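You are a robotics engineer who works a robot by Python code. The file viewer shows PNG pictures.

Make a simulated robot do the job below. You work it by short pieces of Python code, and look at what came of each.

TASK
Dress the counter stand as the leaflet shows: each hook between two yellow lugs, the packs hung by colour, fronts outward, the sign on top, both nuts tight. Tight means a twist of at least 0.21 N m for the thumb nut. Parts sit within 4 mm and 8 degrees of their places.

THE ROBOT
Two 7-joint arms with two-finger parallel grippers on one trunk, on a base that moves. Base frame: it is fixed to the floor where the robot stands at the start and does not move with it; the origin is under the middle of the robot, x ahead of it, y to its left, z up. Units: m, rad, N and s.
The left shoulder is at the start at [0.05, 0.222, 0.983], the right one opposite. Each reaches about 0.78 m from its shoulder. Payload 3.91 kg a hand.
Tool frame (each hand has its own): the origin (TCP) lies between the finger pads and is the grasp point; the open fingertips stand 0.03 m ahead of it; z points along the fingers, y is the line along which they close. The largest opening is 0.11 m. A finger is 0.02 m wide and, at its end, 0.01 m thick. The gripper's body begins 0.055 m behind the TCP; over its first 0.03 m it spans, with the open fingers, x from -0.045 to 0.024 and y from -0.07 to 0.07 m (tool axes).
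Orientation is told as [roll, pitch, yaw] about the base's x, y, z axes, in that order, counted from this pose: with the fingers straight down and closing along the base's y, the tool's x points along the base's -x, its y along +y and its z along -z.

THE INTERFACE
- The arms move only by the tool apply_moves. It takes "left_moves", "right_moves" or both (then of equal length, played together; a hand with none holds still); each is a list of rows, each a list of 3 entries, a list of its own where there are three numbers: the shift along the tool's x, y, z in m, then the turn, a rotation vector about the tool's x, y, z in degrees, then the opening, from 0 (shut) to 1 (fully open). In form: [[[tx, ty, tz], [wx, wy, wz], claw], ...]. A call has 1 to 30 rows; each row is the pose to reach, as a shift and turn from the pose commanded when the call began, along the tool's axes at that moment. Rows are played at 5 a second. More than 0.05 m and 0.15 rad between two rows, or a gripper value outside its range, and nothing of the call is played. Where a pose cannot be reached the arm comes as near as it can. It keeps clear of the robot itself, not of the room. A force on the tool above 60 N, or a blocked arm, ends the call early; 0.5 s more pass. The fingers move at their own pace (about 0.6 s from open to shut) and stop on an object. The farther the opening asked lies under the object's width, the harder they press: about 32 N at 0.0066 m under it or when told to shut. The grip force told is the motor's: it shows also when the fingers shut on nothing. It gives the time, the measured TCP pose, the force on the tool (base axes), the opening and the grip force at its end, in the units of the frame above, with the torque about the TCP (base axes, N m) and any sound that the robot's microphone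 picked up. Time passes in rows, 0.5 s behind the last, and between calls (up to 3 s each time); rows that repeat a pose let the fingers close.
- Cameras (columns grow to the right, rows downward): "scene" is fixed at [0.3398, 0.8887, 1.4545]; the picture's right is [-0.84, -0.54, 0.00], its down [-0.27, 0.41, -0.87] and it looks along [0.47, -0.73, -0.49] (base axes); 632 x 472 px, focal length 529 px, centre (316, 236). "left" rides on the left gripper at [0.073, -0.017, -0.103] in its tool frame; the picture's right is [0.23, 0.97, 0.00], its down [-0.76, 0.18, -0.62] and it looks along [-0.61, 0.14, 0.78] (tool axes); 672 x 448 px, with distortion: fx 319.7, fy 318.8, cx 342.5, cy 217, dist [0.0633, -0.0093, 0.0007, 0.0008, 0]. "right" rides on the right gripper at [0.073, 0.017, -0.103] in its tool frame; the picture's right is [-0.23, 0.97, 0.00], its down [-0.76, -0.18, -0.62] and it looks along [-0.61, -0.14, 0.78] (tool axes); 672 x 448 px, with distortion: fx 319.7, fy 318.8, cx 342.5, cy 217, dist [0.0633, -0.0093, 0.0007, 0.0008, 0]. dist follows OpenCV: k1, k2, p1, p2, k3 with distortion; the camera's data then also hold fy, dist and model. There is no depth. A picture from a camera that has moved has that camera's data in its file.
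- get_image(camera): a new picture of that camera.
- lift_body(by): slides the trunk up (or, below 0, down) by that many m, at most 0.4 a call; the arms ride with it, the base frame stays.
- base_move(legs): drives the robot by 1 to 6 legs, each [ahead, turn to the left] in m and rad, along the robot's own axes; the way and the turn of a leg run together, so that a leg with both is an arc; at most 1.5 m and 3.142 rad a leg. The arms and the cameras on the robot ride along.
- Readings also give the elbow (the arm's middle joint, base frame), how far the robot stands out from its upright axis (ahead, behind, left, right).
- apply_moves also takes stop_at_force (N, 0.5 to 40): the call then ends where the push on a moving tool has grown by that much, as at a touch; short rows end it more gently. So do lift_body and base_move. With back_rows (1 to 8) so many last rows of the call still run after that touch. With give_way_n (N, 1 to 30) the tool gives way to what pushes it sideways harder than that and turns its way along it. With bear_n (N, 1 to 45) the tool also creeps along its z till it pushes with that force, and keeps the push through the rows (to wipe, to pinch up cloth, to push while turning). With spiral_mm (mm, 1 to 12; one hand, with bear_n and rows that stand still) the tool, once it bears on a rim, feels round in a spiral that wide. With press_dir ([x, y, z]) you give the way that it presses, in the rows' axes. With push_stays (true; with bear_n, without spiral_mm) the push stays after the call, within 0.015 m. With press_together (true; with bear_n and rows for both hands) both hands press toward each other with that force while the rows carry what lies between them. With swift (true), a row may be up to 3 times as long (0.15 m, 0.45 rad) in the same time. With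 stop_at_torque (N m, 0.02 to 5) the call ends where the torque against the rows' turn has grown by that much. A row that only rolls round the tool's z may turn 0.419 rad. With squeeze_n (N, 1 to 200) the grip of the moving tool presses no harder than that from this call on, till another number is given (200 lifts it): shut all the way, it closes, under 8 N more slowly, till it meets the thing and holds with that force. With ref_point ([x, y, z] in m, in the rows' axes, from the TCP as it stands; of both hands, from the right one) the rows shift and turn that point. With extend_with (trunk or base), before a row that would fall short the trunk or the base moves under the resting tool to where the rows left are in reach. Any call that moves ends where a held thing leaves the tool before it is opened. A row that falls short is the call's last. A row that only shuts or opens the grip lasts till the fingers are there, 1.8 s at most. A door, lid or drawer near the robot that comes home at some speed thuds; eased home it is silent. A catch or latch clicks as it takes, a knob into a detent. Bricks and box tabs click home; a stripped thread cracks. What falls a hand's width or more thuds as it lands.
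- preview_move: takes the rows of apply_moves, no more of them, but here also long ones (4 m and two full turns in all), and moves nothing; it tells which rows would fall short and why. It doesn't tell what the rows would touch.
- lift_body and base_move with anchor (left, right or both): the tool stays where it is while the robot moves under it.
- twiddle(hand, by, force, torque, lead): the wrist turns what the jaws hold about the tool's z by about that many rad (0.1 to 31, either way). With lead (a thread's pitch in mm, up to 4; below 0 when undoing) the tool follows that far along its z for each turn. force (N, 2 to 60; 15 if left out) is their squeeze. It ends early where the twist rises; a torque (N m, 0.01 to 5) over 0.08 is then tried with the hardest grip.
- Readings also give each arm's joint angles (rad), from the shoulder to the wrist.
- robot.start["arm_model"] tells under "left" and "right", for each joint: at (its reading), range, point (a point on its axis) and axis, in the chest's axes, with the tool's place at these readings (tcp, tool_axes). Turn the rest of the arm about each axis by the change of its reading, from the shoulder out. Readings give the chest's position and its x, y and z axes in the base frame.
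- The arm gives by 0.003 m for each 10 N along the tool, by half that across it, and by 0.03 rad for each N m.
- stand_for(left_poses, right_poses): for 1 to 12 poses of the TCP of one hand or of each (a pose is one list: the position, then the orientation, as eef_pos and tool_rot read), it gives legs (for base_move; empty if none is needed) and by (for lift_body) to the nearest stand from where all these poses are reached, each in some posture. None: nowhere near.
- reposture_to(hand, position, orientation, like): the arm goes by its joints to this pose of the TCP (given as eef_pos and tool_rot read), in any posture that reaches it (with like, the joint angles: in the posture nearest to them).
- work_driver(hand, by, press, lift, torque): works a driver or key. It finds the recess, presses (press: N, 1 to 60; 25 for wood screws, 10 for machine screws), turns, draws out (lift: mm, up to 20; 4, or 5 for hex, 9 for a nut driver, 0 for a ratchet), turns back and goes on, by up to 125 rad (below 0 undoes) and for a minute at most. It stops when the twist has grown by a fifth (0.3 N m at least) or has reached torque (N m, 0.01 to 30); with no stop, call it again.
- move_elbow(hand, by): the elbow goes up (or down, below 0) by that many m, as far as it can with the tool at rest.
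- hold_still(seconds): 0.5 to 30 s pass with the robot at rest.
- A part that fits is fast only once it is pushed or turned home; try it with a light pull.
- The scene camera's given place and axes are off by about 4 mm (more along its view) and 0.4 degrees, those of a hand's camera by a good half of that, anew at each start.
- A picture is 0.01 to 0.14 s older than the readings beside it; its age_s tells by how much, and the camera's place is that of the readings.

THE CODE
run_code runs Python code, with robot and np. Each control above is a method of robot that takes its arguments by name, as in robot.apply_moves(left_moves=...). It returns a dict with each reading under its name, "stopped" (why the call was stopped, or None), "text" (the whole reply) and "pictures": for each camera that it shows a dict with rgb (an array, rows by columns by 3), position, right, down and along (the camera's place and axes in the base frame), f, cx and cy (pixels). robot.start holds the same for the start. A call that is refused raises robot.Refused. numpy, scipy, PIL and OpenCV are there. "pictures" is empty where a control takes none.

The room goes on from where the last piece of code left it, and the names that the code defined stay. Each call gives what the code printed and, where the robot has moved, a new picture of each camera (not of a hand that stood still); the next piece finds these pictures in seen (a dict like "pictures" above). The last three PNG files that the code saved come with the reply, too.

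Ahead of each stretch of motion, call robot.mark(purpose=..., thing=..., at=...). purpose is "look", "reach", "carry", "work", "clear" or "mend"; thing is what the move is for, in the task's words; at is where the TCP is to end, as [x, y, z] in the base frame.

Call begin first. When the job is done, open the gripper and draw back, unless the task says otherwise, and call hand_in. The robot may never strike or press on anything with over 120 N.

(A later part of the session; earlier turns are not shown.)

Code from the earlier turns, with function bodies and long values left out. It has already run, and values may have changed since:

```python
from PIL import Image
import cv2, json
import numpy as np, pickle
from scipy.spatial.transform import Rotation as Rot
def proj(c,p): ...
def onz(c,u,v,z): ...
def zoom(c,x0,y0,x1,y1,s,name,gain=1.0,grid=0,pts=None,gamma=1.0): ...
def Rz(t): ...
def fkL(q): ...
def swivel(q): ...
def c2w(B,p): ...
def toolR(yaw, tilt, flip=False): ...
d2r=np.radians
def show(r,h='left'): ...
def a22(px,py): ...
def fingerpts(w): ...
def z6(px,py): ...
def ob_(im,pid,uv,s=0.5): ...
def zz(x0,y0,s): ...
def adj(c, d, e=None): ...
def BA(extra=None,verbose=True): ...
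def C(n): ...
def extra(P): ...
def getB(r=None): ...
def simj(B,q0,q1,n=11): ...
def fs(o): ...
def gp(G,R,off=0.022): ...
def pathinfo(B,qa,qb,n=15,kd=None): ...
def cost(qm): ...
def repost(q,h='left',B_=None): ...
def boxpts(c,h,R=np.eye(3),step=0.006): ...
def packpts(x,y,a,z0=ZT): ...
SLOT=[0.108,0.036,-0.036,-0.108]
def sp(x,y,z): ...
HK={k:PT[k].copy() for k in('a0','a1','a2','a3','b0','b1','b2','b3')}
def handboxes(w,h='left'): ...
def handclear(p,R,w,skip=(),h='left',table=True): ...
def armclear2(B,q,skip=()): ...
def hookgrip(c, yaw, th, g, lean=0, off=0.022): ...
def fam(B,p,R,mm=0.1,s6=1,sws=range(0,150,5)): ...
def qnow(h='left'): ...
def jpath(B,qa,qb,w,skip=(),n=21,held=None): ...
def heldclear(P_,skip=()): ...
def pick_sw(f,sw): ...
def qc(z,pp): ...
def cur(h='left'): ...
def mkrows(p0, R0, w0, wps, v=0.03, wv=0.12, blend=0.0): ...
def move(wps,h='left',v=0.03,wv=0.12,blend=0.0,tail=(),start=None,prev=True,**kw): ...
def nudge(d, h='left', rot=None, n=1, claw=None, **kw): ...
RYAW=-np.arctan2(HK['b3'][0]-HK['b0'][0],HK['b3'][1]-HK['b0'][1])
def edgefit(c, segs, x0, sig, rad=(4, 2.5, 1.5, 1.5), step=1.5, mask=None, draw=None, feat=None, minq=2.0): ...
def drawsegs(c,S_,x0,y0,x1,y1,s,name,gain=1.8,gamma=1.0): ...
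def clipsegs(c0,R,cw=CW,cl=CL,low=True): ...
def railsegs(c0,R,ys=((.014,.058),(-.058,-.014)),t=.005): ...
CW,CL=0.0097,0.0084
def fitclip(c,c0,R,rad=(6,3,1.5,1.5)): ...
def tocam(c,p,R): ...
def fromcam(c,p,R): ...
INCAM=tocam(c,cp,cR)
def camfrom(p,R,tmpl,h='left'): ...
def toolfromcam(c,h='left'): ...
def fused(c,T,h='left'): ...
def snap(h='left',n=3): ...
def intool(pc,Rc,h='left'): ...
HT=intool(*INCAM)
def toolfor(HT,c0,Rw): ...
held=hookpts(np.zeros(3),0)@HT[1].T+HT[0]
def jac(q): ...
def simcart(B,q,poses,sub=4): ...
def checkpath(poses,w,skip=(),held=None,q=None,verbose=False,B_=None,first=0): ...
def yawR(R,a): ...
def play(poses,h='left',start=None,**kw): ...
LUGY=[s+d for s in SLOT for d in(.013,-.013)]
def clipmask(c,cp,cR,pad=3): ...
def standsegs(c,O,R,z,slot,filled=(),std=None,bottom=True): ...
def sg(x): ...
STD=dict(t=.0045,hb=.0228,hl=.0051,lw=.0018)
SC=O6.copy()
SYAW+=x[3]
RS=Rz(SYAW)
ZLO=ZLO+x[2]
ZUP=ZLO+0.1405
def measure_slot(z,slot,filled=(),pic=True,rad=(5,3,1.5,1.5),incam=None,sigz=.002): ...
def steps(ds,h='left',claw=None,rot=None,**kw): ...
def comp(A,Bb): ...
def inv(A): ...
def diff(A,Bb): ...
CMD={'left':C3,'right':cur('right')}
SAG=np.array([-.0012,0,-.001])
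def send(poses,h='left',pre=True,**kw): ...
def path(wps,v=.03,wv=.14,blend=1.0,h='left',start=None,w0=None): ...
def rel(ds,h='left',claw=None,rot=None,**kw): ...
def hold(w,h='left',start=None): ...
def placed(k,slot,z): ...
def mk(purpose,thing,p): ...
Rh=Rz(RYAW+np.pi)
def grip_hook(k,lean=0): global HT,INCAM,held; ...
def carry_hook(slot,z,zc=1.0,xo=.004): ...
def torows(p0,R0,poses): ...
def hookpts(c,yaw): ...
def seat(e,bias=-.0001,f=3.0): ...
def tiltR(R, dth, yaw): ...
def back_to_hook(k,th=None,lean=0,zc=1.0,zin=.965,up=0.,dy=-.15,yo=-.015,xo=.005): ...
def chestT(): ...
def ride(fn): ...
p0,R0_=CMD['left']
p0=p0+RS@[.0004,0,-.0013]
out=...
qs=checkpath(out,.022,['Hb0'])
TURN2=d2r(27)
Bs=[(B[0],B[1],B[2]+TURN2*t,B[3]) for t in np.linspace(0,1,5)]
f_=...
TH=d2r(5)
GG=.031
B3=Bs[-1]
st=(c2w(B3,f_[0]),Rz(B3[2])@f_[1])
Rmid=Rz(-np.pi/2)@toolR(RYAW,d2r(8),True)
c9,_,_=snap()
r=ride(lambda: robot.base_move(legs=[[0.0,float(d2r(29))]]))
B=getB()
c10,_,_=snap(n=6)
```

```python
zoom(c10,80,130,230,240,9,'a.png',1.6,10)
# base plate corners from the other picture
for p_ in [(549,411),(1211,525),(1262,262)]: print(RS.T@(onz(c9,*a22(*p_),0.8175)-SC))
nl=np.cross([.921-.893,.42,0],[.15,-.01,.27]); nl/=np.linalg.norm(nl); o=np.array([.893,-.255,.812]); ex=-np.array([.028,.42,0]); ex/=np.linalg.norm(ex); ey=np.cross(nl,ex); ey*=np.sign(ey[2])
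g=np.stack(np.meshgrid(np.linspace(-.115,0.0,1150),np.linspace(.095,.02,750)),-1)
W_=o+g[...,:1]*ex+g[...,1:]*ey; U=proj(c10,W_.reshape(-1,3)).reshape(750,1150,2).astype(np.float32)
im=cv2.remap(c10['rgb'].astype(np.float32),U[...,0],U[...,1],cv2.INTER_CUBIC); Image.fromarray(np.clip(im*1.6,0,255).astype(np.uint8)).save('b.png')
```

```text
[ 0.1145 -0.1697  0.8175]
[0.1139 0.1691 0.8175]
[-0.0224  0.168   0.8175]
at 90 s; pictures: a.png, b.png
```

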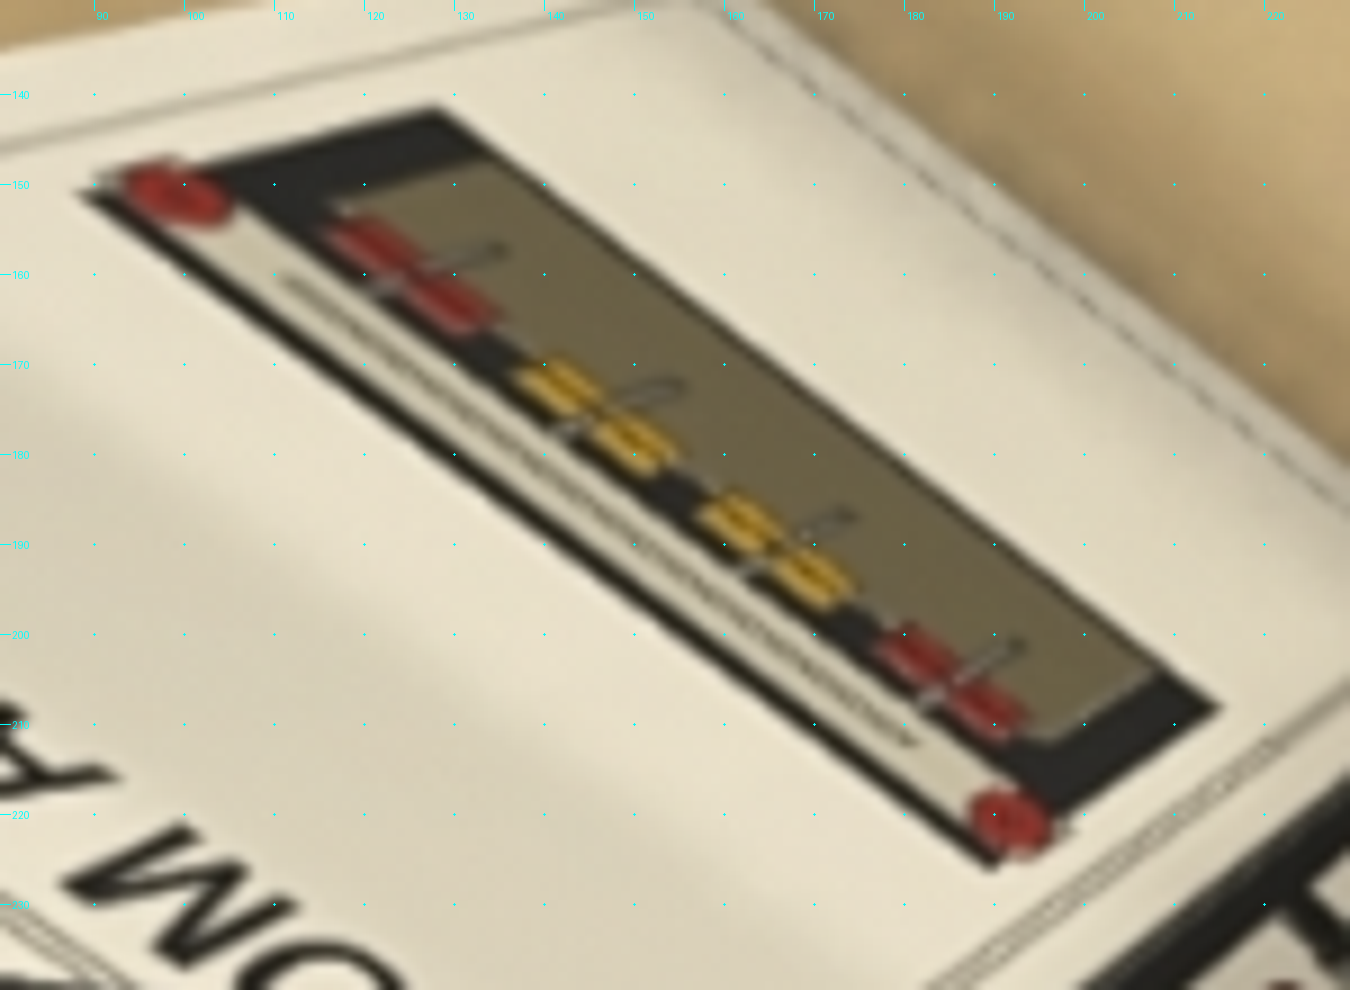

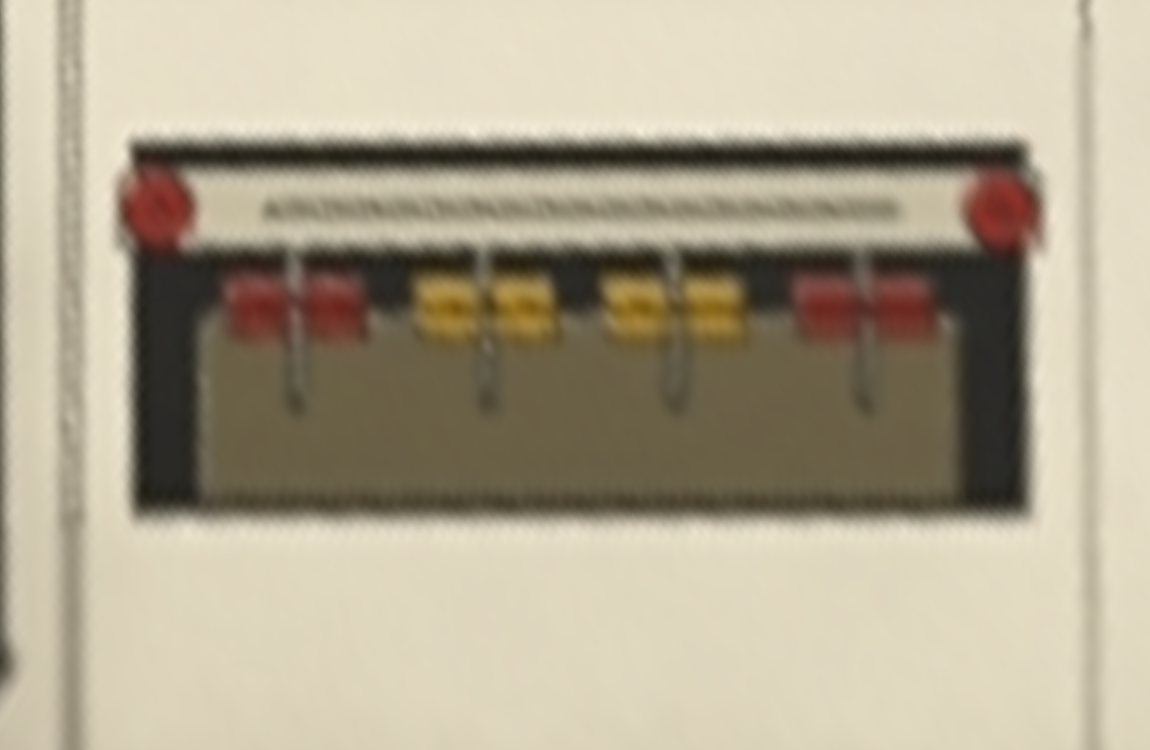

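```python
PACKX=0.037
p,R=hookgrip(HK['a3'],RYAW+np.pi,TH,GG); p=p-SAG*[.5,0,1]
poses=path([(np.array([.84,.07,1.03]),Rmid,.15),(p+[.01,-.03,.12],Rz(-.3)@R,.15),(p+[0,0,.035],R,.15)],[.045,.045,.03])
qs=checkpath(poses,.017,['Ha3'])
r=send(poses); show(r)
c,p_,R_=snap()
def clipsegs2(c0,R,cw=CW,cl=CL):
    f=lambda *v: c0+R@np.array(v); m=.0012
    return [(f(-cl,-cw+m,0),f(-cl,cw-m,0),0),(f(cl,-cw+m,0),f(cl,cw-m,0),0),(f(-cl+m,cw,0),f(cl-m,cw,0),0),(f(-cl+m,-cw,0),f(cl-m,-cw,0),0)]
def fitclip(c,c0,R,rad=(6,3,1.5,1.5)):
    def sg(x): return clipsegs2(c0+R@[x[0],x[1],0],R@Rz(x[2]),x[3],x[4])
    x,info=edgefit(c,sg,[0,0,0,CW,.0082],[.005,.005,.03,.001,.001],rad=rad,step=1.)
    return c0+R@[x[0],x[1],0],R@Rz(x[2]),x,info,sg(x)
Sg=[]
for k in('a3','a2','a1'):
    cp,cR,x,info,s_=fitclip(c,HK[k],Rh); print(k,cp,np.round(x*1000,2),info); Sg+=s_
drawsegs(c,Sg,250,0,672,260,3.4,'a.png')
```

```text
rows 21 hand (0.02, 'raila', 'tip+', 20) arm (0.1058, 'leaf', 'fore', 0) held (9,) margin 0.16 end sw 113
stop None | pos [0.7697, 0.4654, 0.89] rot [0.001, 0.085, 3.094] F [-0.6, 0.0, 0.9] T [-0.02, -0.03, 0.0] w 0.0166 0.0 q [2.169, 2.409, -1.868, 1.244, -1.993, 1.468, -0.297] elb [0.4769, 0.3786, 1.0935]
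    left joints allow a turn about the tool's z of : [2.618, -3.665]
a3 [0.8021 0.4641 0.8527] [ 0.19 -0.58  8.3   9.37  7.84] {'n': 140, 'rms': 0.13, 'per': [(0, 39, 0.01), (1, 36, 0.02), (2, 32, 0.01), (3, 33, 0.01)]}
a2 [0.7985 0.3883 0.8527] [-0.37  0.8   1.52  9.48  7.76] {'n': 131, 'rms': 0.11, 'per': [(0, 35, 0.01), (1, 33, 0.0), (2, 32, 0.02), (3, 31, -0.01)]}
a1 [0.7951 0.3126 0.8527] [-0.68  1.41 -0.6   9.65  7.78] {'n': 63, 'rms': 0.14, 'per': [(0, 2, 0.02), (1, 28, 0.0), (3, 33, 0.01)]}
at 94 s; pictures: scene, left, a.png
```

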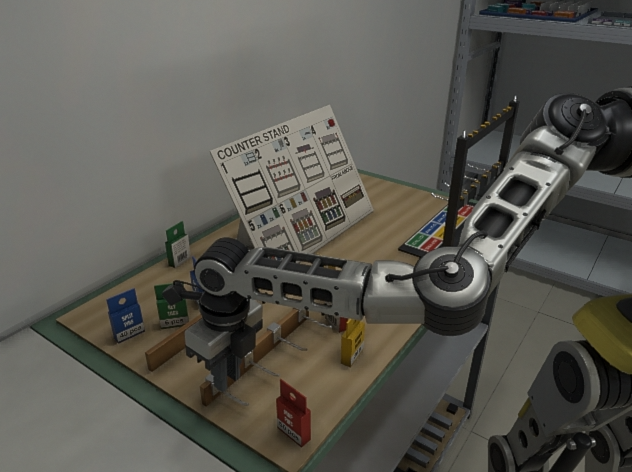

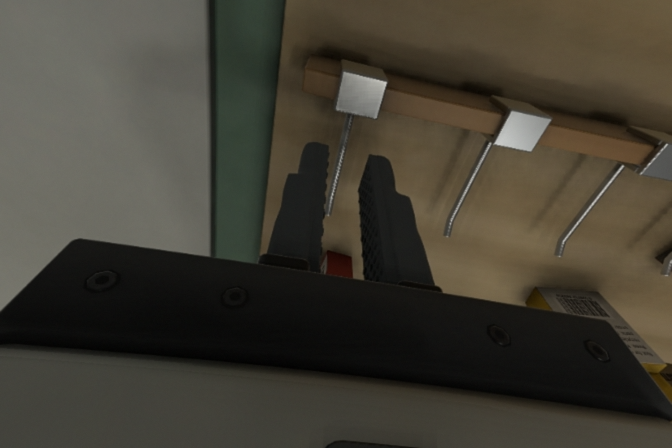

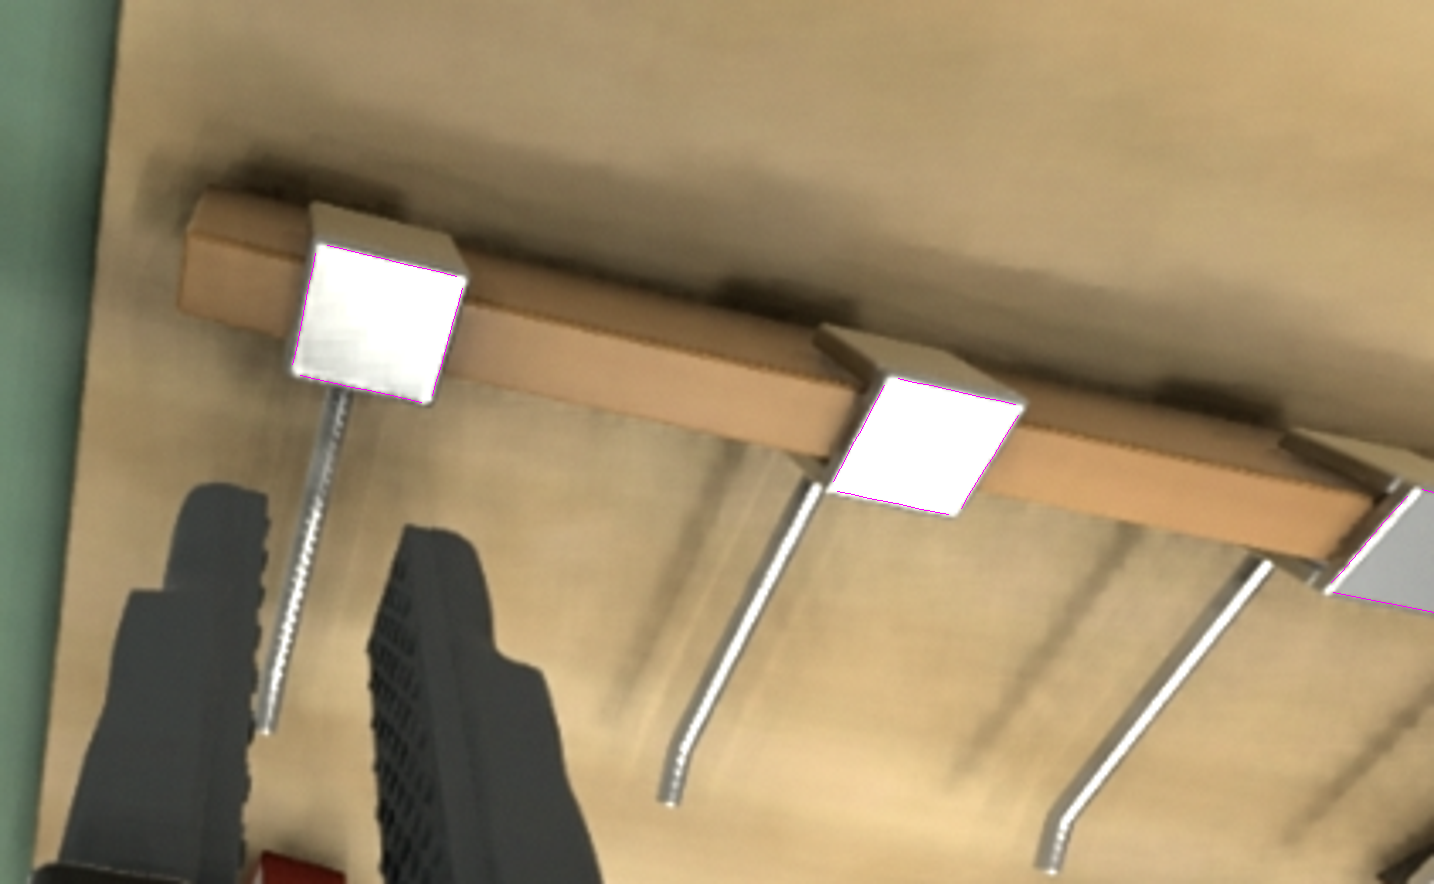

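```python
HK['a3'][:2]=[.8021,.4641]; HK['a2'][:2]=[.7985,.3886]; HK['a1'][:2]=[.7950,.3133]
p,R=hookgrip(HK['a3'],RYAW+np.pi,TH,GG); p=p-SAG*[.5,0,1]
r=send(path([(p,R,.15)],.013)); show(r)
c,Sg=grip_hook('a3')
cp,cR=fromcam(c,*INCAM)
def sg(x): return railsegs(cp+cR@[x[0],0,0],cR@Rz(x[2]),ys=((.014,.058),),t=x[1])
x,info=edgefit(c,sg,[0,.0046,0],[.002,.001,.02],rad=(3,2,1.5)); print('rail vs clip',x*1000,info)
drawsegs(c,Sg+sg(x),250,30,600,230,4,'a.png')
def carry_up(slot,xo=.002):
    p0,R0=CMD['left']; pp,Rp=toolfor(HT,sp(xo,SLOT[slot],ZUP+.003+.031),RS); pp=pp-SAG
    wps=[(p0+[0,0,.04],R0,0),(np.array([p0[0]+.02,p0[1]-.02,.99]),Rz(-.3)@R0,0),(np.array([.81,.04,1.11]),Rmid,0),(pp+[.035,.035,.02],Rz(.25)@Rp,0),(pp,Rp,0)]
    return path(wps,[.013,.04,.045,.045,.02])
poses=carry_up(3); qs=checkpath(poses,.003,['Ha3'],held,first=3)
for q_ in qs[::4]+[qs[-1]]: print(np.round(q_,2),np.degrees(swivel(q_)))
print(armclear2(B,simcart(B,qs[-1],[(poses[-1][0]-[0.002,0,.031],poses[-1][1],0)])[-1]))
```

```text
stop None | pos [0.7678, 0.4659, 0.854] rot [-0.001, 0.085, 3.092] F [0.2, 0.5, 0.0] T [0.01, 0.02, 0.0] w 0.0166 0.0 q [2.218, 2.409, -1.962, 1.173, -2.002, 1.381, -0.325] elb [0.4821, 0.3728, 1.0821]
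    left joints allow a turn about the tool's z of : [2.618, -3.665]
grip 0.0028 32.3 [0.8, 0.0, -0.1]
clip fit [ 1.09 -0.27  5.81  9.32  7.77] {'n': 172, 'rms': 0.15, 'per': [(0, 49, -0.0), (1, 45, 0.02), (2, 39, -0.01), (3, 39, -0.04)]} in tool [ 0.033  -0.0002  0.0039]
rail vs clip [-0.0533  4.5265  1.2667] {'n': 117, 'rms': 0.42, 'per': [(0, 60, 0.02), (1, 57, 0.08)]}
rows 28 hand (0.0186, 'frame', 'tip-', 27) arm (0.0914, 'frame', 'elbow', 27) held (0.0042, 'frame', 27) margin 0.19 end sw 79
[ 2.19  2.41 -1.92  1.2  -1.99  1.41 -0.31] 108.99767333140655
[ 2.04  2.34 -1.71  1.33 -1.9   1.61 -0.43] 110.68532658593365
[ 2.02  2.24 -1.66  1.72 -1.76  1.78 -0.47] 111.85017434676958
[ 2.07  1.91 -1.74  1.89 -1.57  1.8  -0.46] 108.01320053570323
[ 2.05  1.43 -1.8   1.82 -1.38  1.68 -0.58] 96.1002485196174
[ 1.97  0.91 -1.77  1.58 -1.25  1.6  -0.86] 85.06823150929822
[ 1.88  0.32 -1.71  0.97 -1.22  1.68 -1.4 ] 80.26261950646658
[ 1.82  0.1  -1.7   0.73 -1.24  1.7  -1.7 ] 79.33839334100861
(0.0786, 'frame', 'elbow')
at 96 s; pictures: scene, left, a.png
```

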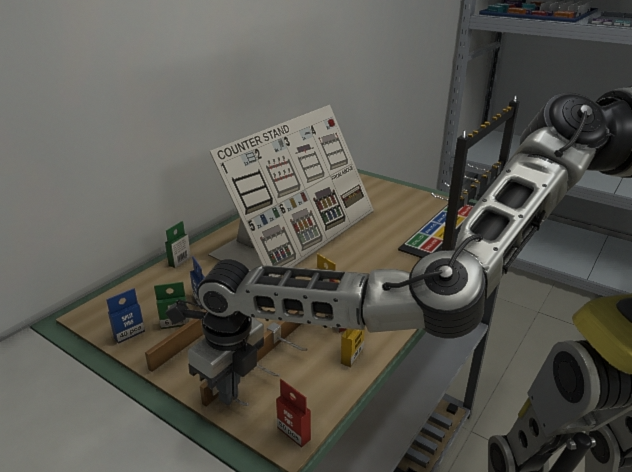

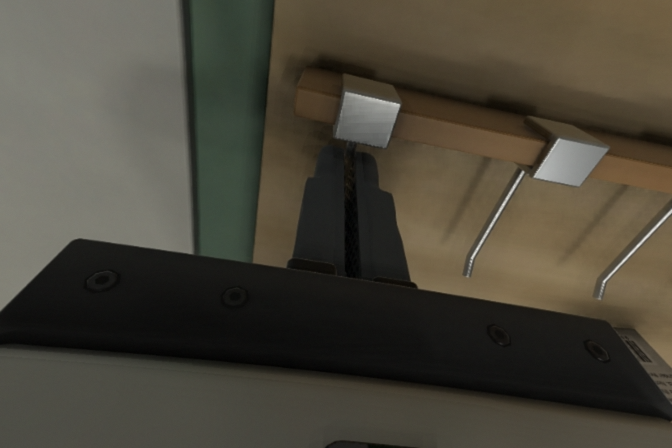

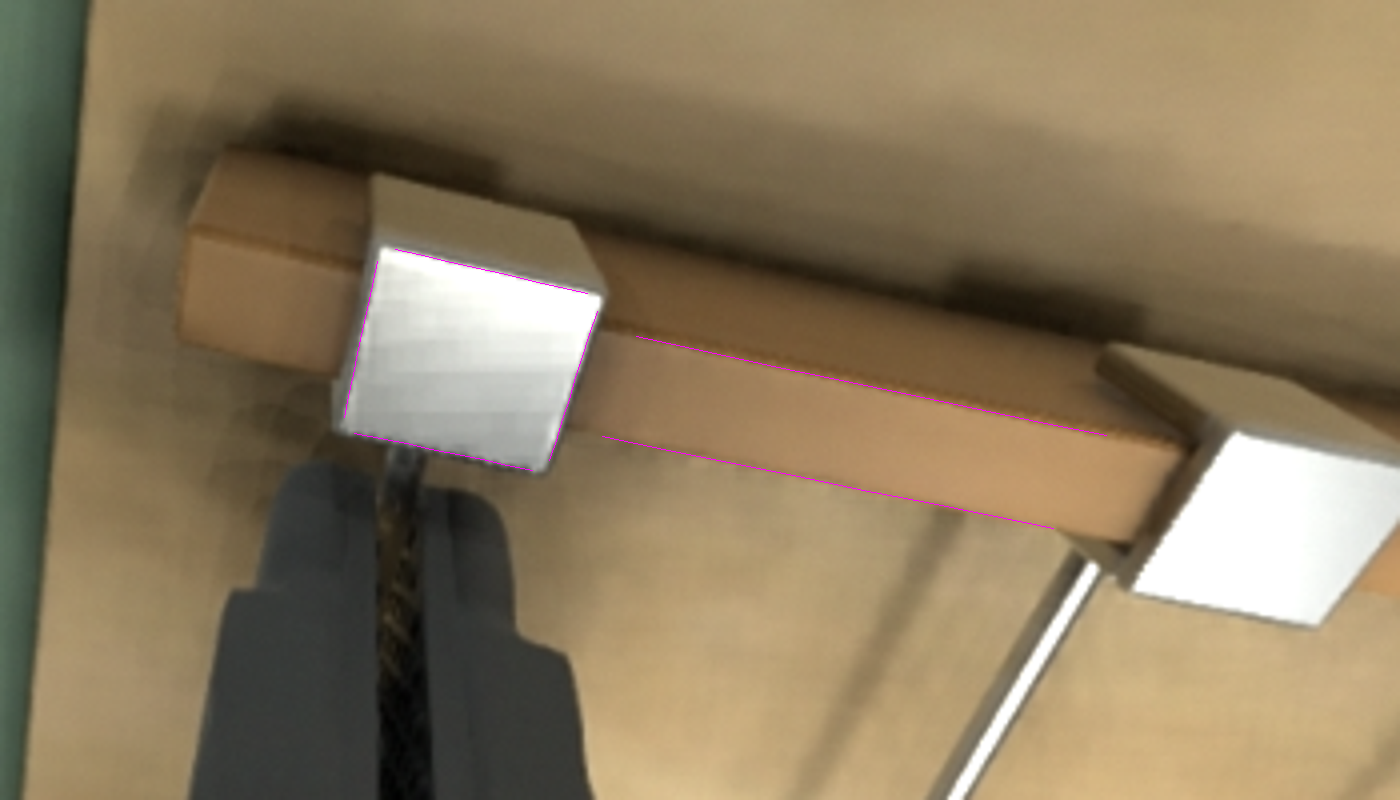

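```python
def standsegs(c,O,R,z,slot,filled=(),std=None,bottom=True):
    d=std or STD; t,hb,hl,lw=d['t'],d['hb'],d['hl'],d['lw']; f=lambda *v: O+R@np.array(v); S_=[]
    sd=np.sign((R.T@(c['position']-O))[0])
    gaps=[(SLOT[i+1]+.019,SLOT[i]-.019) for i in range(3)]+[(SLOT[0]+.019,.146),(-.146,SLOT[3]-.019)]
    for a,b in gaps:
        S_+=[(f(-t,a,z),f(-t,b,z),0),(f(t,a,z),f(t,b,z),0)]
        if bottom: S_.append((f(sd*t,a+.004,z-hb),f(sd*t,b-.004,z-hb),0))
    for i in range(4):
        if i!=slot and i not in filled: S_+=[(f(-t,SLOT[i]-.007,z),f(-t,SLOT[i]+.007,z),0),(f(t,SLOT[i]-.007,z),f(t,SLOT[i]+.007,z),0)]
    for j,y in enumerate(LUGY):
        for s in(1,-1):
            inner=(j%2==0)==(s<0)
            if j//2 in filled and inner: continue
            S_.append((f(-t+.0015,y+s*lw,z+hl),f(t-.0015,y+s*lw,z+hl),0))
        S_.append((f(-sd*t,y-.001,z+hl),f(-sd*t,y+.001,z+hl),0))
    return S_
SC=SC+RS@[.0008,.0006,0]; SYAW-=.0014; RS=Rz(SYAW); ZLO+=.0006; ZUP=ZLO+.14
poses=carry_up(3)
mk('carry','hook',poses[-1][0]-[0.002,0,.031])
r=send(poses); show(r)
e,er,x,c7=measure_slot(ZUP,3,rad=(6,3,2,1.5))
```

```text
stop None | pos [0.6592, -0.3842, 1.1362] rot [-0.002, 0.087, -0.053] F [-0.2, 0.3, -0.2] T [0.01, 0.0, 0.03] w 0.0028 32.6 q [1.799, 0.086, -1.639, 0.705, -1.299, 1.724, -1.71] elb [0.6248, -0.1029, 1.2808]
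    left joints allow a turn about the tool's z of : [1.222, -4.712]
slip [ 0.03  0.05 -9.8 ] stand [-0.44 -0.49  0.67 -2.12] 571 0.75 | err mm [ 2.59 -1.23 31.3 ] deg [-0.07  0.15 -0.55]
at 102 s; pictures: scene, left, a.png
```

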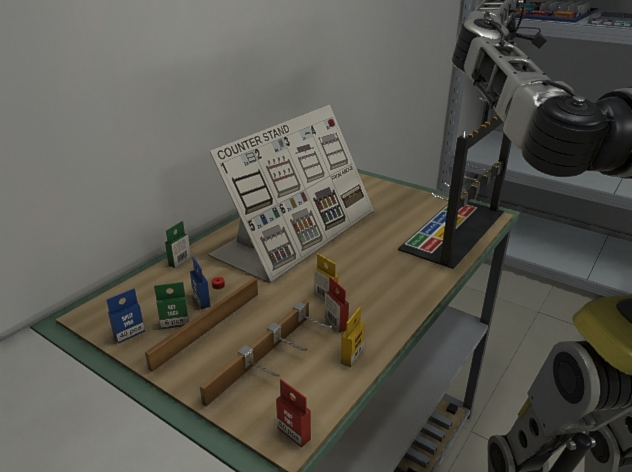

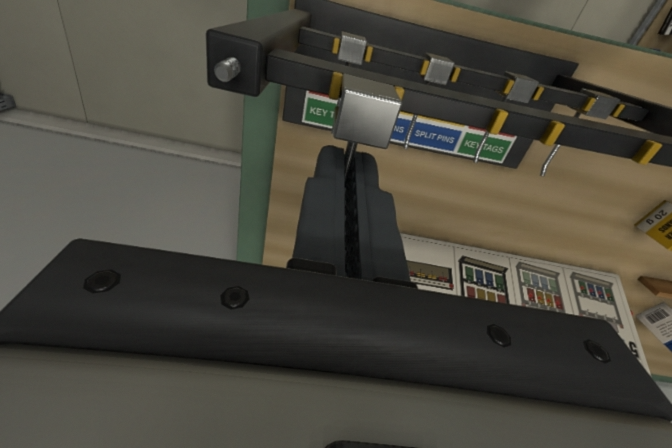

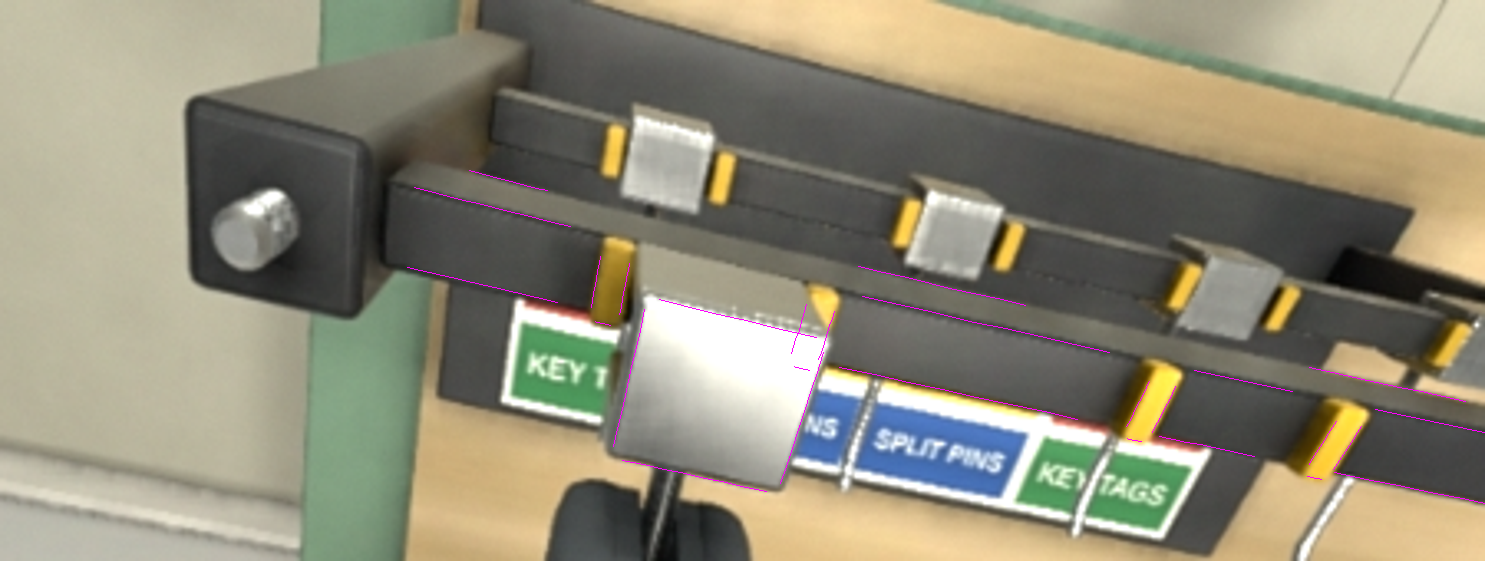

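```python
c=c7; cp,cR=fromcam(c,*INCAM); msk=clipmask(c,cp,cR)
def sg(x): return standsegs(c,SC+RS@[x[0],x[1],0],RS@Rz(x[3]),ZUP+x[2],3,std=dict(t=x[4],hb=x[5],hl=x[6],lw=x[7]))
x,info=edgefit(c,sg,[0,-.0005,0.0006,0,.0046,.022,.005,.0018],[.004,.004,.002,.02,.001,.005,.001,.0005],rad=(2.5,1.5,1.5),mask=lambda u: msk(u) and u[1]<230,step=1.); print(x*1000,info)
drawsegs(c,sg(x)+clipsegs2(cp,cR,.0093,.0078),255,35,455,160,7,'a.png',2.6)
drawsegs(c,sg(x),440,70,672,190,6,'b.png',2.6)
O=SC+RS@[x[0],x[1],0]; Rs=RS@Rz(x[3]); print(Rs.T@(cp-O)-[0,SLOT[3],ZUP+x[2]+.003])
```

```text
[-0.553  -0.2695  0.4673  0.6573  4.9466 20.0116  4.9676  1.9201] {'n': 651, 'rms': 0.2, 'per': [(3, 60, 0.08), (4, 60, -0.15), (5, 46, 0.18), (6, 59, -0.12), (7, 53, 0.19), (8, 52, -0.03), (12, 48, -0.03), (13, 35, 0.11), (14, 24, -0.08), (17, 7, 0.05), (18, 22, -0.14), (19, 30, 0.07), (20, 18, -0.33), (30, 18, -0.06), (31, 18, 0.18), (32, 4, -0.07), (33, 17, -0.03), (34, 17, -0.05), (35, 4, 0.04), (36, 17, 0.07), (37, 17, -0.18), (38, 4, 0.06), (39, 1, 0.06), (43, 18, 0.06), (44, 2, -0.08)]}
[ 0.0024 -0.0015  0.0315]
at 102 s; pictures: a.png, b.png
```

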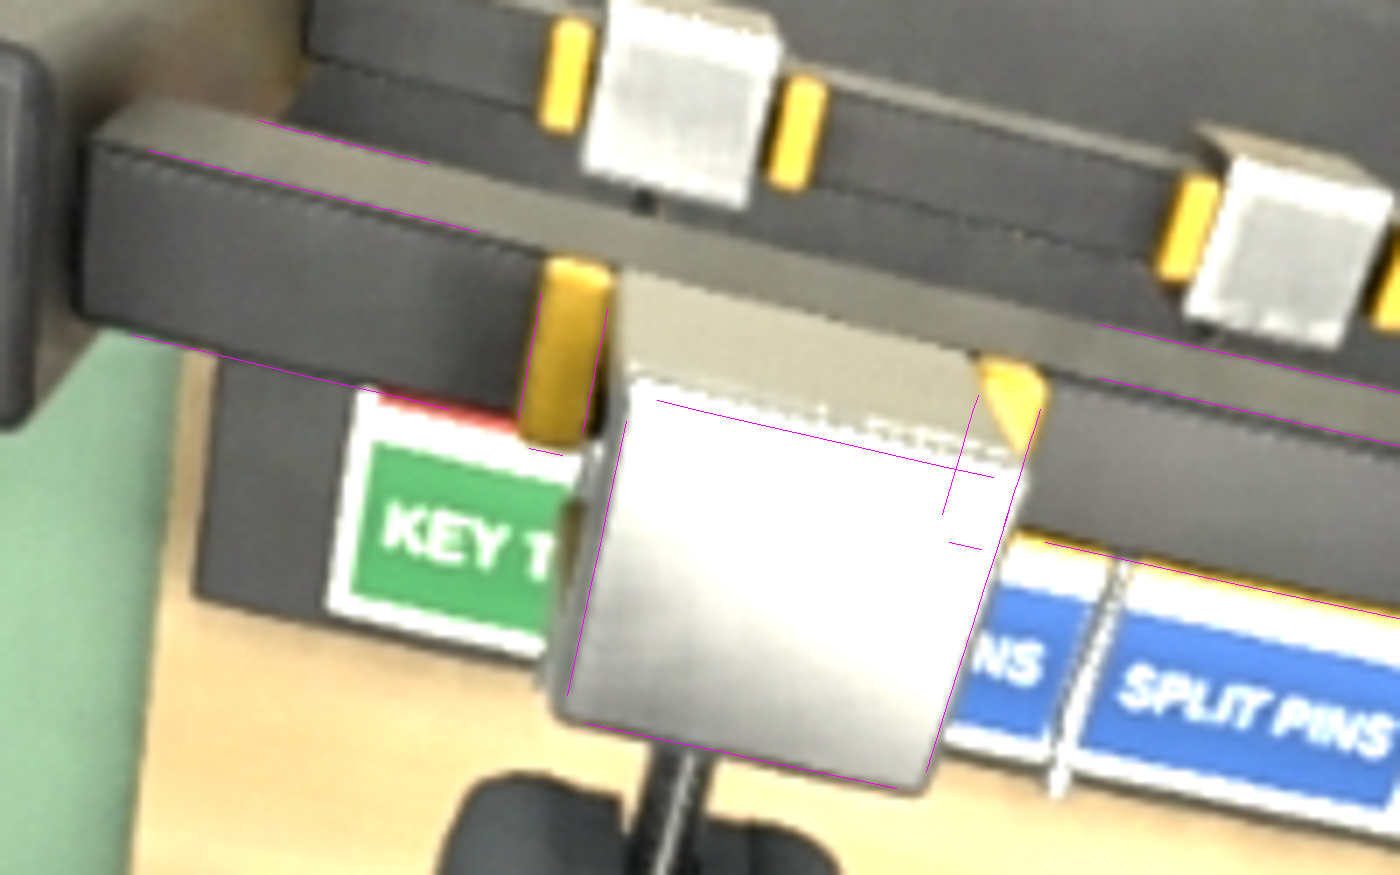

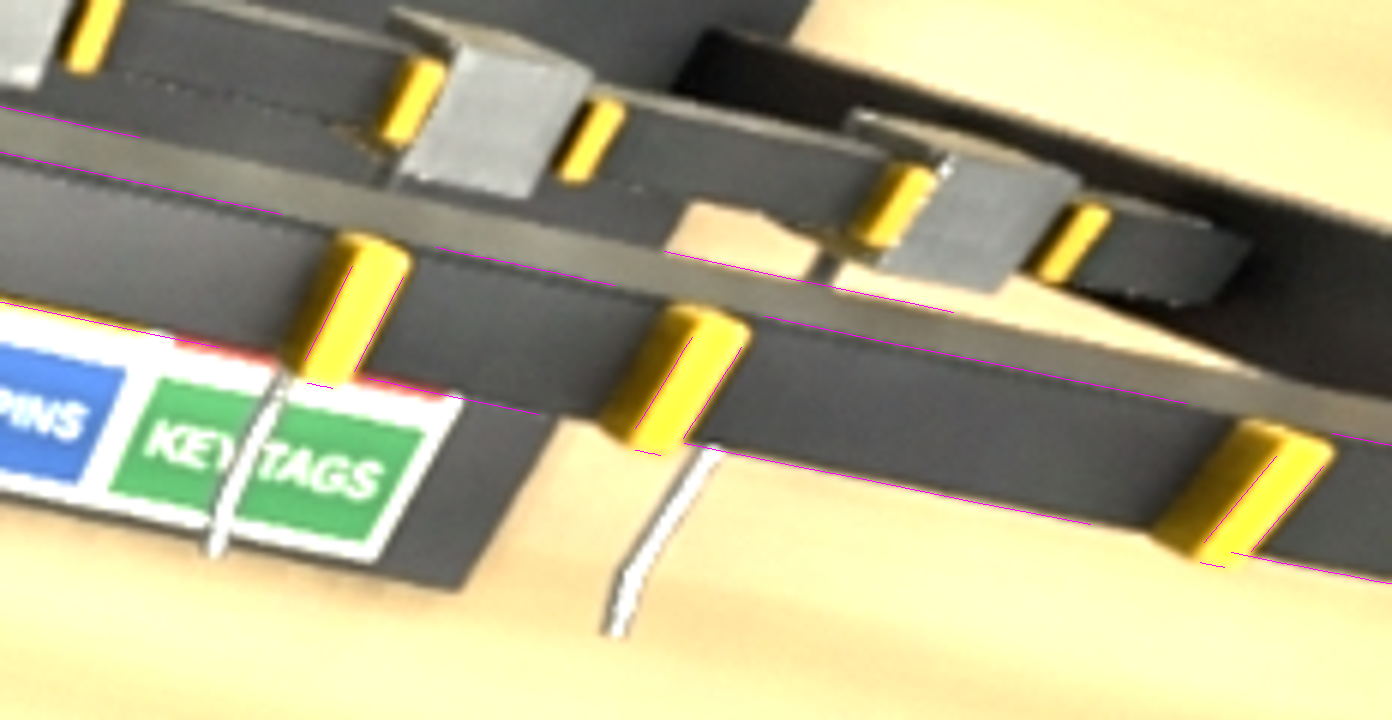

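```python
STD=dict(t=.00495,hb=.020,hl=.005,lw=.0019)
def measure_slot(z,slot,filled=(),pic=True,rad=(5,3,1.5,1.5),sigz=.002):
    c,p_,R_=snap(); cp,cR=fromcam(c,*INCAM)
    cp2,cR2,xc,ic,Sg=fitclip(c,cp,cR,rad=(2,1.5,1.5)); msk=clipmask(c,cp,cR)
    def sg(x): return standsegs(c,SC+RS@[x[0],x[1],0],RS@Rz(x[3]),z+x[2],slot,filled)
    x,info=edgefit(c,sg,[0,0,0,0],[.004,.004,sigz,.02],rad=rad,mask=lambda u: msk(u) and u[1]<230,step=1.)
    O=SC+RS@[x[0],x[1],0]; Rs=RS@Rz(x[3]); e=Rs.T@(cp-O)-[0,SLOT[slot],z+x[2]+.003]; er=Rot.from_matrix(Rs.T@cR).as_rotvec()
    print('slip',np.round(xc[:3]*1000,2),'stand',np.round(x*1000,2),info['n'],info['rms'],'| err mm',np.round(e*1000,2),'deg',np.round(np.degrees(er),2))
    if pic: drawsegs(c,sg(x)+clipsegs2(cp,cR,.0093,.0078),180,20,630,200,3.3,'a.png',2.2)
    return e,er,x,c
def to_edge(e):
    d=np.array([.0012,0,.0235])-e
    return rel([RS@(d*[.8,.9,.4]),RS@d])
def seat(e,bias=-.0001,f=4.0):
    d=np.array([bias,0,0])-e; zs=np.linspace(-.001,d[2]+.0002,7)
    r=rel([RS@[d[0],d[1],z_] for z_ in zs],stop_at_force=f); show(r); return r
e=np.array([.0024,-.0015,.0315]); r=to_edge(e); show(r)
e,er,x,c7=measure_slot(ZUP,3,rad=(3,2,1.5,1.5))
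if abs(e[0])<.003 and abs(e[1])<.0015:
    r=seat(e); e,er,x,c7=measure_slot(ZUP,3,rad=(3,2,1.5,1.5))
```

```text
stop None | pos [0.6594, -0.3804, 1.1262] rot [-0.001, 0.087, -0.05] F [-0.9, 0.3, 0.1] T [-0.03, 0.01, -0.01] w 0.0028 32.4 q [1.787, 0.106, -1.641, 0.75, -1.302, 1.705, -1.689] elb [0.6349, -0.1016, 1.2768]
    left joints allow a turn about the tool's z of : [1.222, -4.712]
slip [  0.05   0.06 -10.64] stand [-0.42  0.49  0.28  1.02] 681 0.17 | err mm [ 2.16  0.74 22.29] deg [-0.02  0.16  0.02]
stop None | pos [0.6564, -0.3806, 1.1044] rot [-0.002, 0.087, -0.05] F [-1.2, 0.0, 0.2] T [0.01, 0.0, 0.02] w 0.0028 31.8 q [1.751, 0.126, -1.651, 0.796, -1.316, 1.662, -1.669] elb [0.639, -0.0938, 1.267]
    left joints allow a turn about the tool's z of : [1.222, -4.712]
slip [-0.28  0.06 -9.07] stand [-1.1   0.59  0.87 -0.44] 689 0.21 | err mm [ 0.97  0.65 -0.49] deg [-0.05  0.15  0.12]
at 104 s; pictures: scene, left, a.png
```

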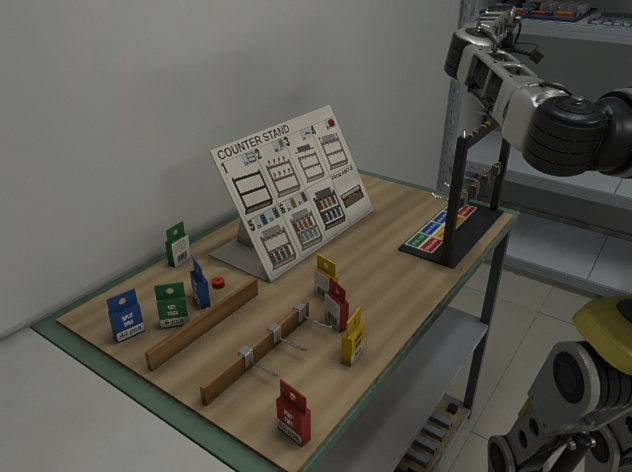

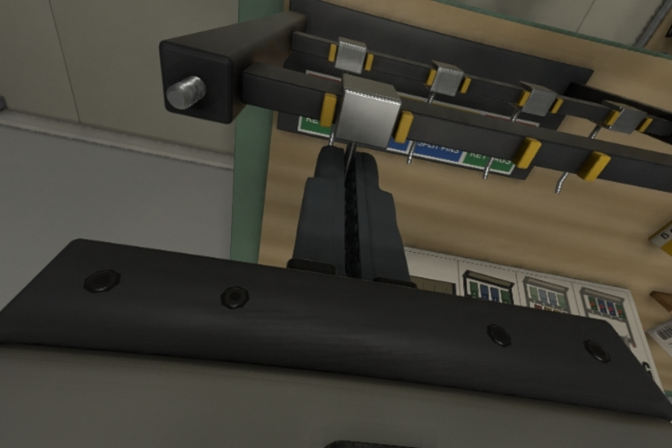

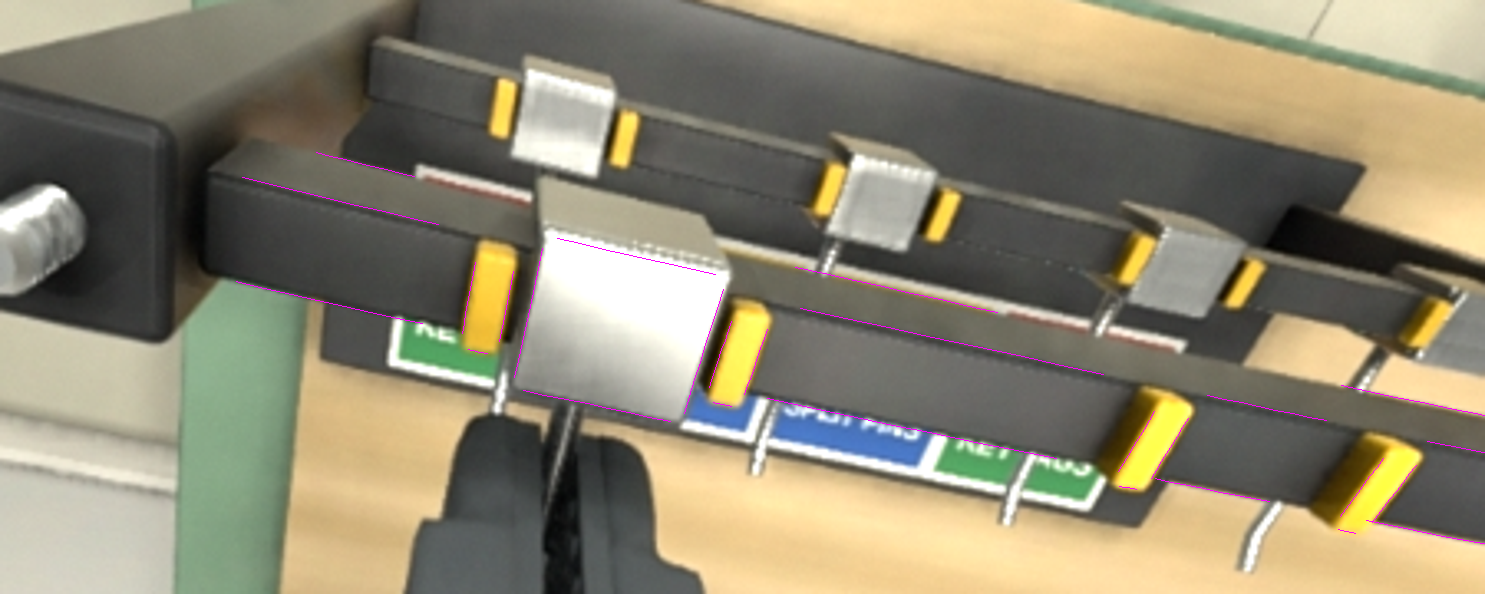

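```python
def back_up(k,lean=0,w=.15):
    p0,R0=CMD['left']; p,R=hookgrip(HK[k],RYAW+np.pi,TH,GG,d2r(lean)); p=p-SAG*[.5,0,1]
    wps=[(p0+[.004,0,.03],R0,w),(p0+[.07,.05,.045],Rz(.3)@R0,w),(np.array([.81,.04,1.10]),Rmid,w),(p+[.012,-.01,.12],Rz(-.25)@R,w),(p+[0,0,.04],R,w),(p,R,w)]
    return hold(w)+path(wps,[.02,.04,.045,.045,.03,.015],w0=w)
def fetch_up(k,slot,lean=0):
    poses=back_up(k,lean); qs=checkpath(poses,.017,['H'+k],first=3)
    mk('reach','hook',poses[-1][0]); r=send(poses); show(r)
    c,p_,R_=snap(); cp,cR,x,info,Sg=fitclip(c,HK[k],Rh); t_=R_.T@(cp-[0,0,.0195]-p_); print('clip in tool',t_,info)
    assert abs(t_[1])<.004 and abs(t_[0]-.031)<.004
    c,Sg=grip_hook(k)
    poses=carry_up(slot); qs=checkpath(poses,.003,['H'+k],held,first=3); print(armclear2(B,qs[-1]))
    assert armclear2(B,qs[-1])[0]>.05
    mk('carry','hook',poses[-1][0]-[0.002,0,.031]); r=send(poses); show(r)
placed('a3',3,ZUP)
fetch_up('a2',2)
e,er,x,c7=measure_slot(ZUP,2,filled=(3,),rad=(4,2,1.5,1.5))
```

```text
rows 29 hand (0.0154, 'raila', 'tip+', 28) arm (0.0995, 'frame', 'elbow', 3) held (9,) margin 0.15 end sw 98
stop None | pos [0.7647, 0.3896, 0.8544] rot [0.002, 0.083, 3.086] F [-0.1, -0.2, 0.0] T [-0.03, 0.01, -0.02] w 0.0169 0.1 q [2.009, 2.393, -2.114, 1.487, -1.874, 1.239, 0.009] elb [0.4684, 0.3886, 1.1206]
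    left joints allow a turn about the tool's z of : [2.967, -3.142]
clip in tool [ 0.0325 -0.001   0.0232] {'n': 173, 'rms': 0.21, 'per': [(0, 49, 0.0), (1, 45, -0.01), (2, 39, -0.01), (3, 40, 0.0)]}
grip 0.0029 32.5 [0.3, 0.2, 0.5]
clip fit [ 0.58 -0.72  4.68  9.28  7.74] {'n': 173, 'rms': 0.16, 'per': [(0, 49, 0.01), (1, 45, -0.02), (2, 39, 0.01), (3, 40, 0.0)]} in tool [ 0.0338 -0.0006  0.0038]
rows 27 hand (0.02, 'frame', 'tip-', 26) arm (0.1134, 'frame', 'elbow', 26) held (0.0051, 'frame', 26) margin 0.19 end sw 88
(0.112, 'frame', 'elbow')
stop None | pos [0.6641, -0.3103, 1.1349] rot [-0.004, 0.082, -0.048] F [0.1, 0.0, -0.1] T [-0.01, 0.0, 0.0] w 0.0029 32.1 q [1.773, 0.415, -1.543, 1.234, -1.351, 1.724, -1.503] elb [0.6886, -0.0312, 1.2752]
    left joints allow a turn about the tool's z of : [1.396, -4.712]
slip [ 0.06  0.03 -8.79] stand [-0.44  0.71  0.24  1.65] 835 0.2 | err mm [ 3.63 -1.41 30.42] deg [-0.31 -0.17 -0.15]
at 117 s; pictures: scene, left, a.png
```

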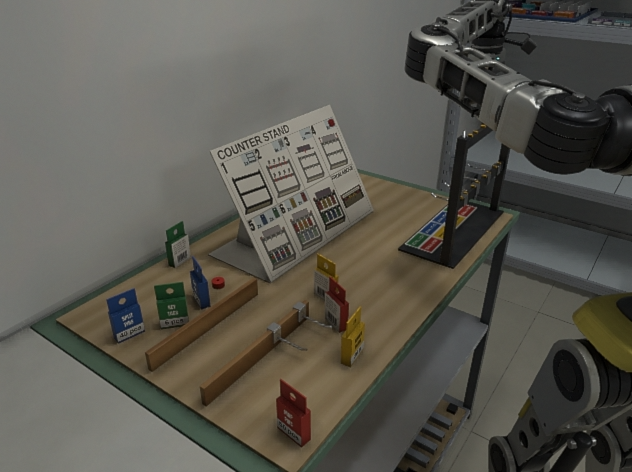

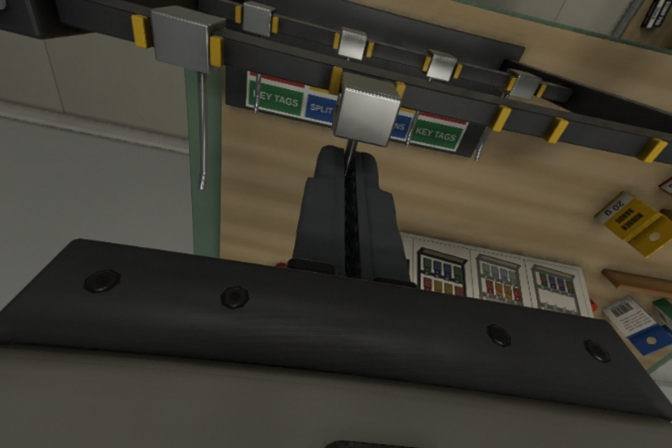

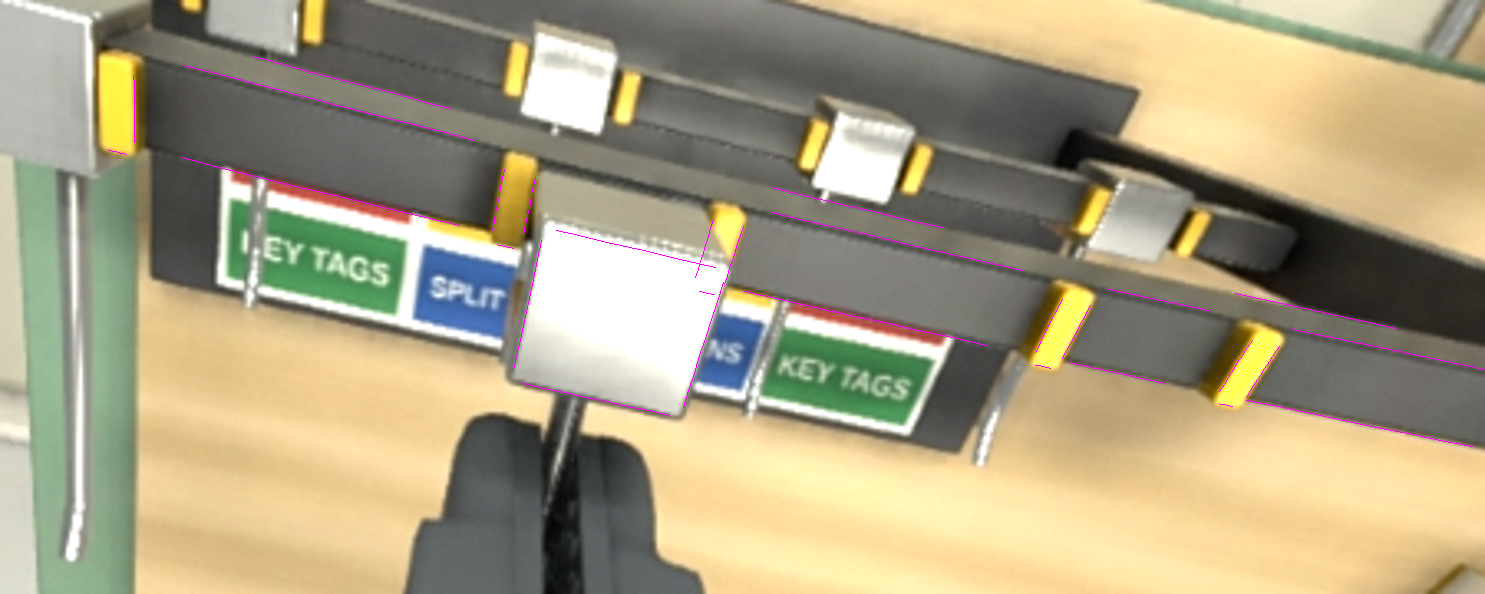

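```python
def to_edge(e):
    d=np.array([.0009,-.0003,.0238])-e
    return rel([RS@(d*[.8,.9,.4]),RS@d])
def finish_up(slot,filled):
    global e
    r=to_edge(e); e,er,x,c7=measure_slot(ZUP,slot,filled,rad=(3,2,1.5,1.5))
    assert abs(e[0])<.003 and abs(e[1])<.0015
    r=seat(e,bias=0.0); e,er,x,c7=measure_slot(ZUP,slot,filled,rad=(3,2,1.5,1.5)); return r
r=finish_up(2,(3,))
```

```text
slip [ 0.07  0.03 -8.52] stand [-0.66 -0.88 -0.06  1.72] 867 0.23 | err mm [ 1.06  0.55 23.62] deg [-0.28 -0.17 -0.04]
stop None | pos [0.6612, -0.3103, 1.1052] rot [-0.004, 0.08, -0.046] F [2.5, -0.2, 0.4] T [0.01, -0.07, -0.01] w 0.0029 32.2 q [1.723, 0.433, -1.56, 1.283, -1.381, 1.672, -1.478] elb [0.694, -0.0208, 1.2601]
    left joints allow a turn about the tool's z of : [1.396, -4.538]
slip [-0.27  0.07 -8.19] stand [-0.48 -0.75 -0.03  1.17] 799 0.22 | err mm [ 0.51 -0.24  0.68] deg [-0.3  -0.27  0.  ]
at 120 s; pictures: scene, left, a.png
```

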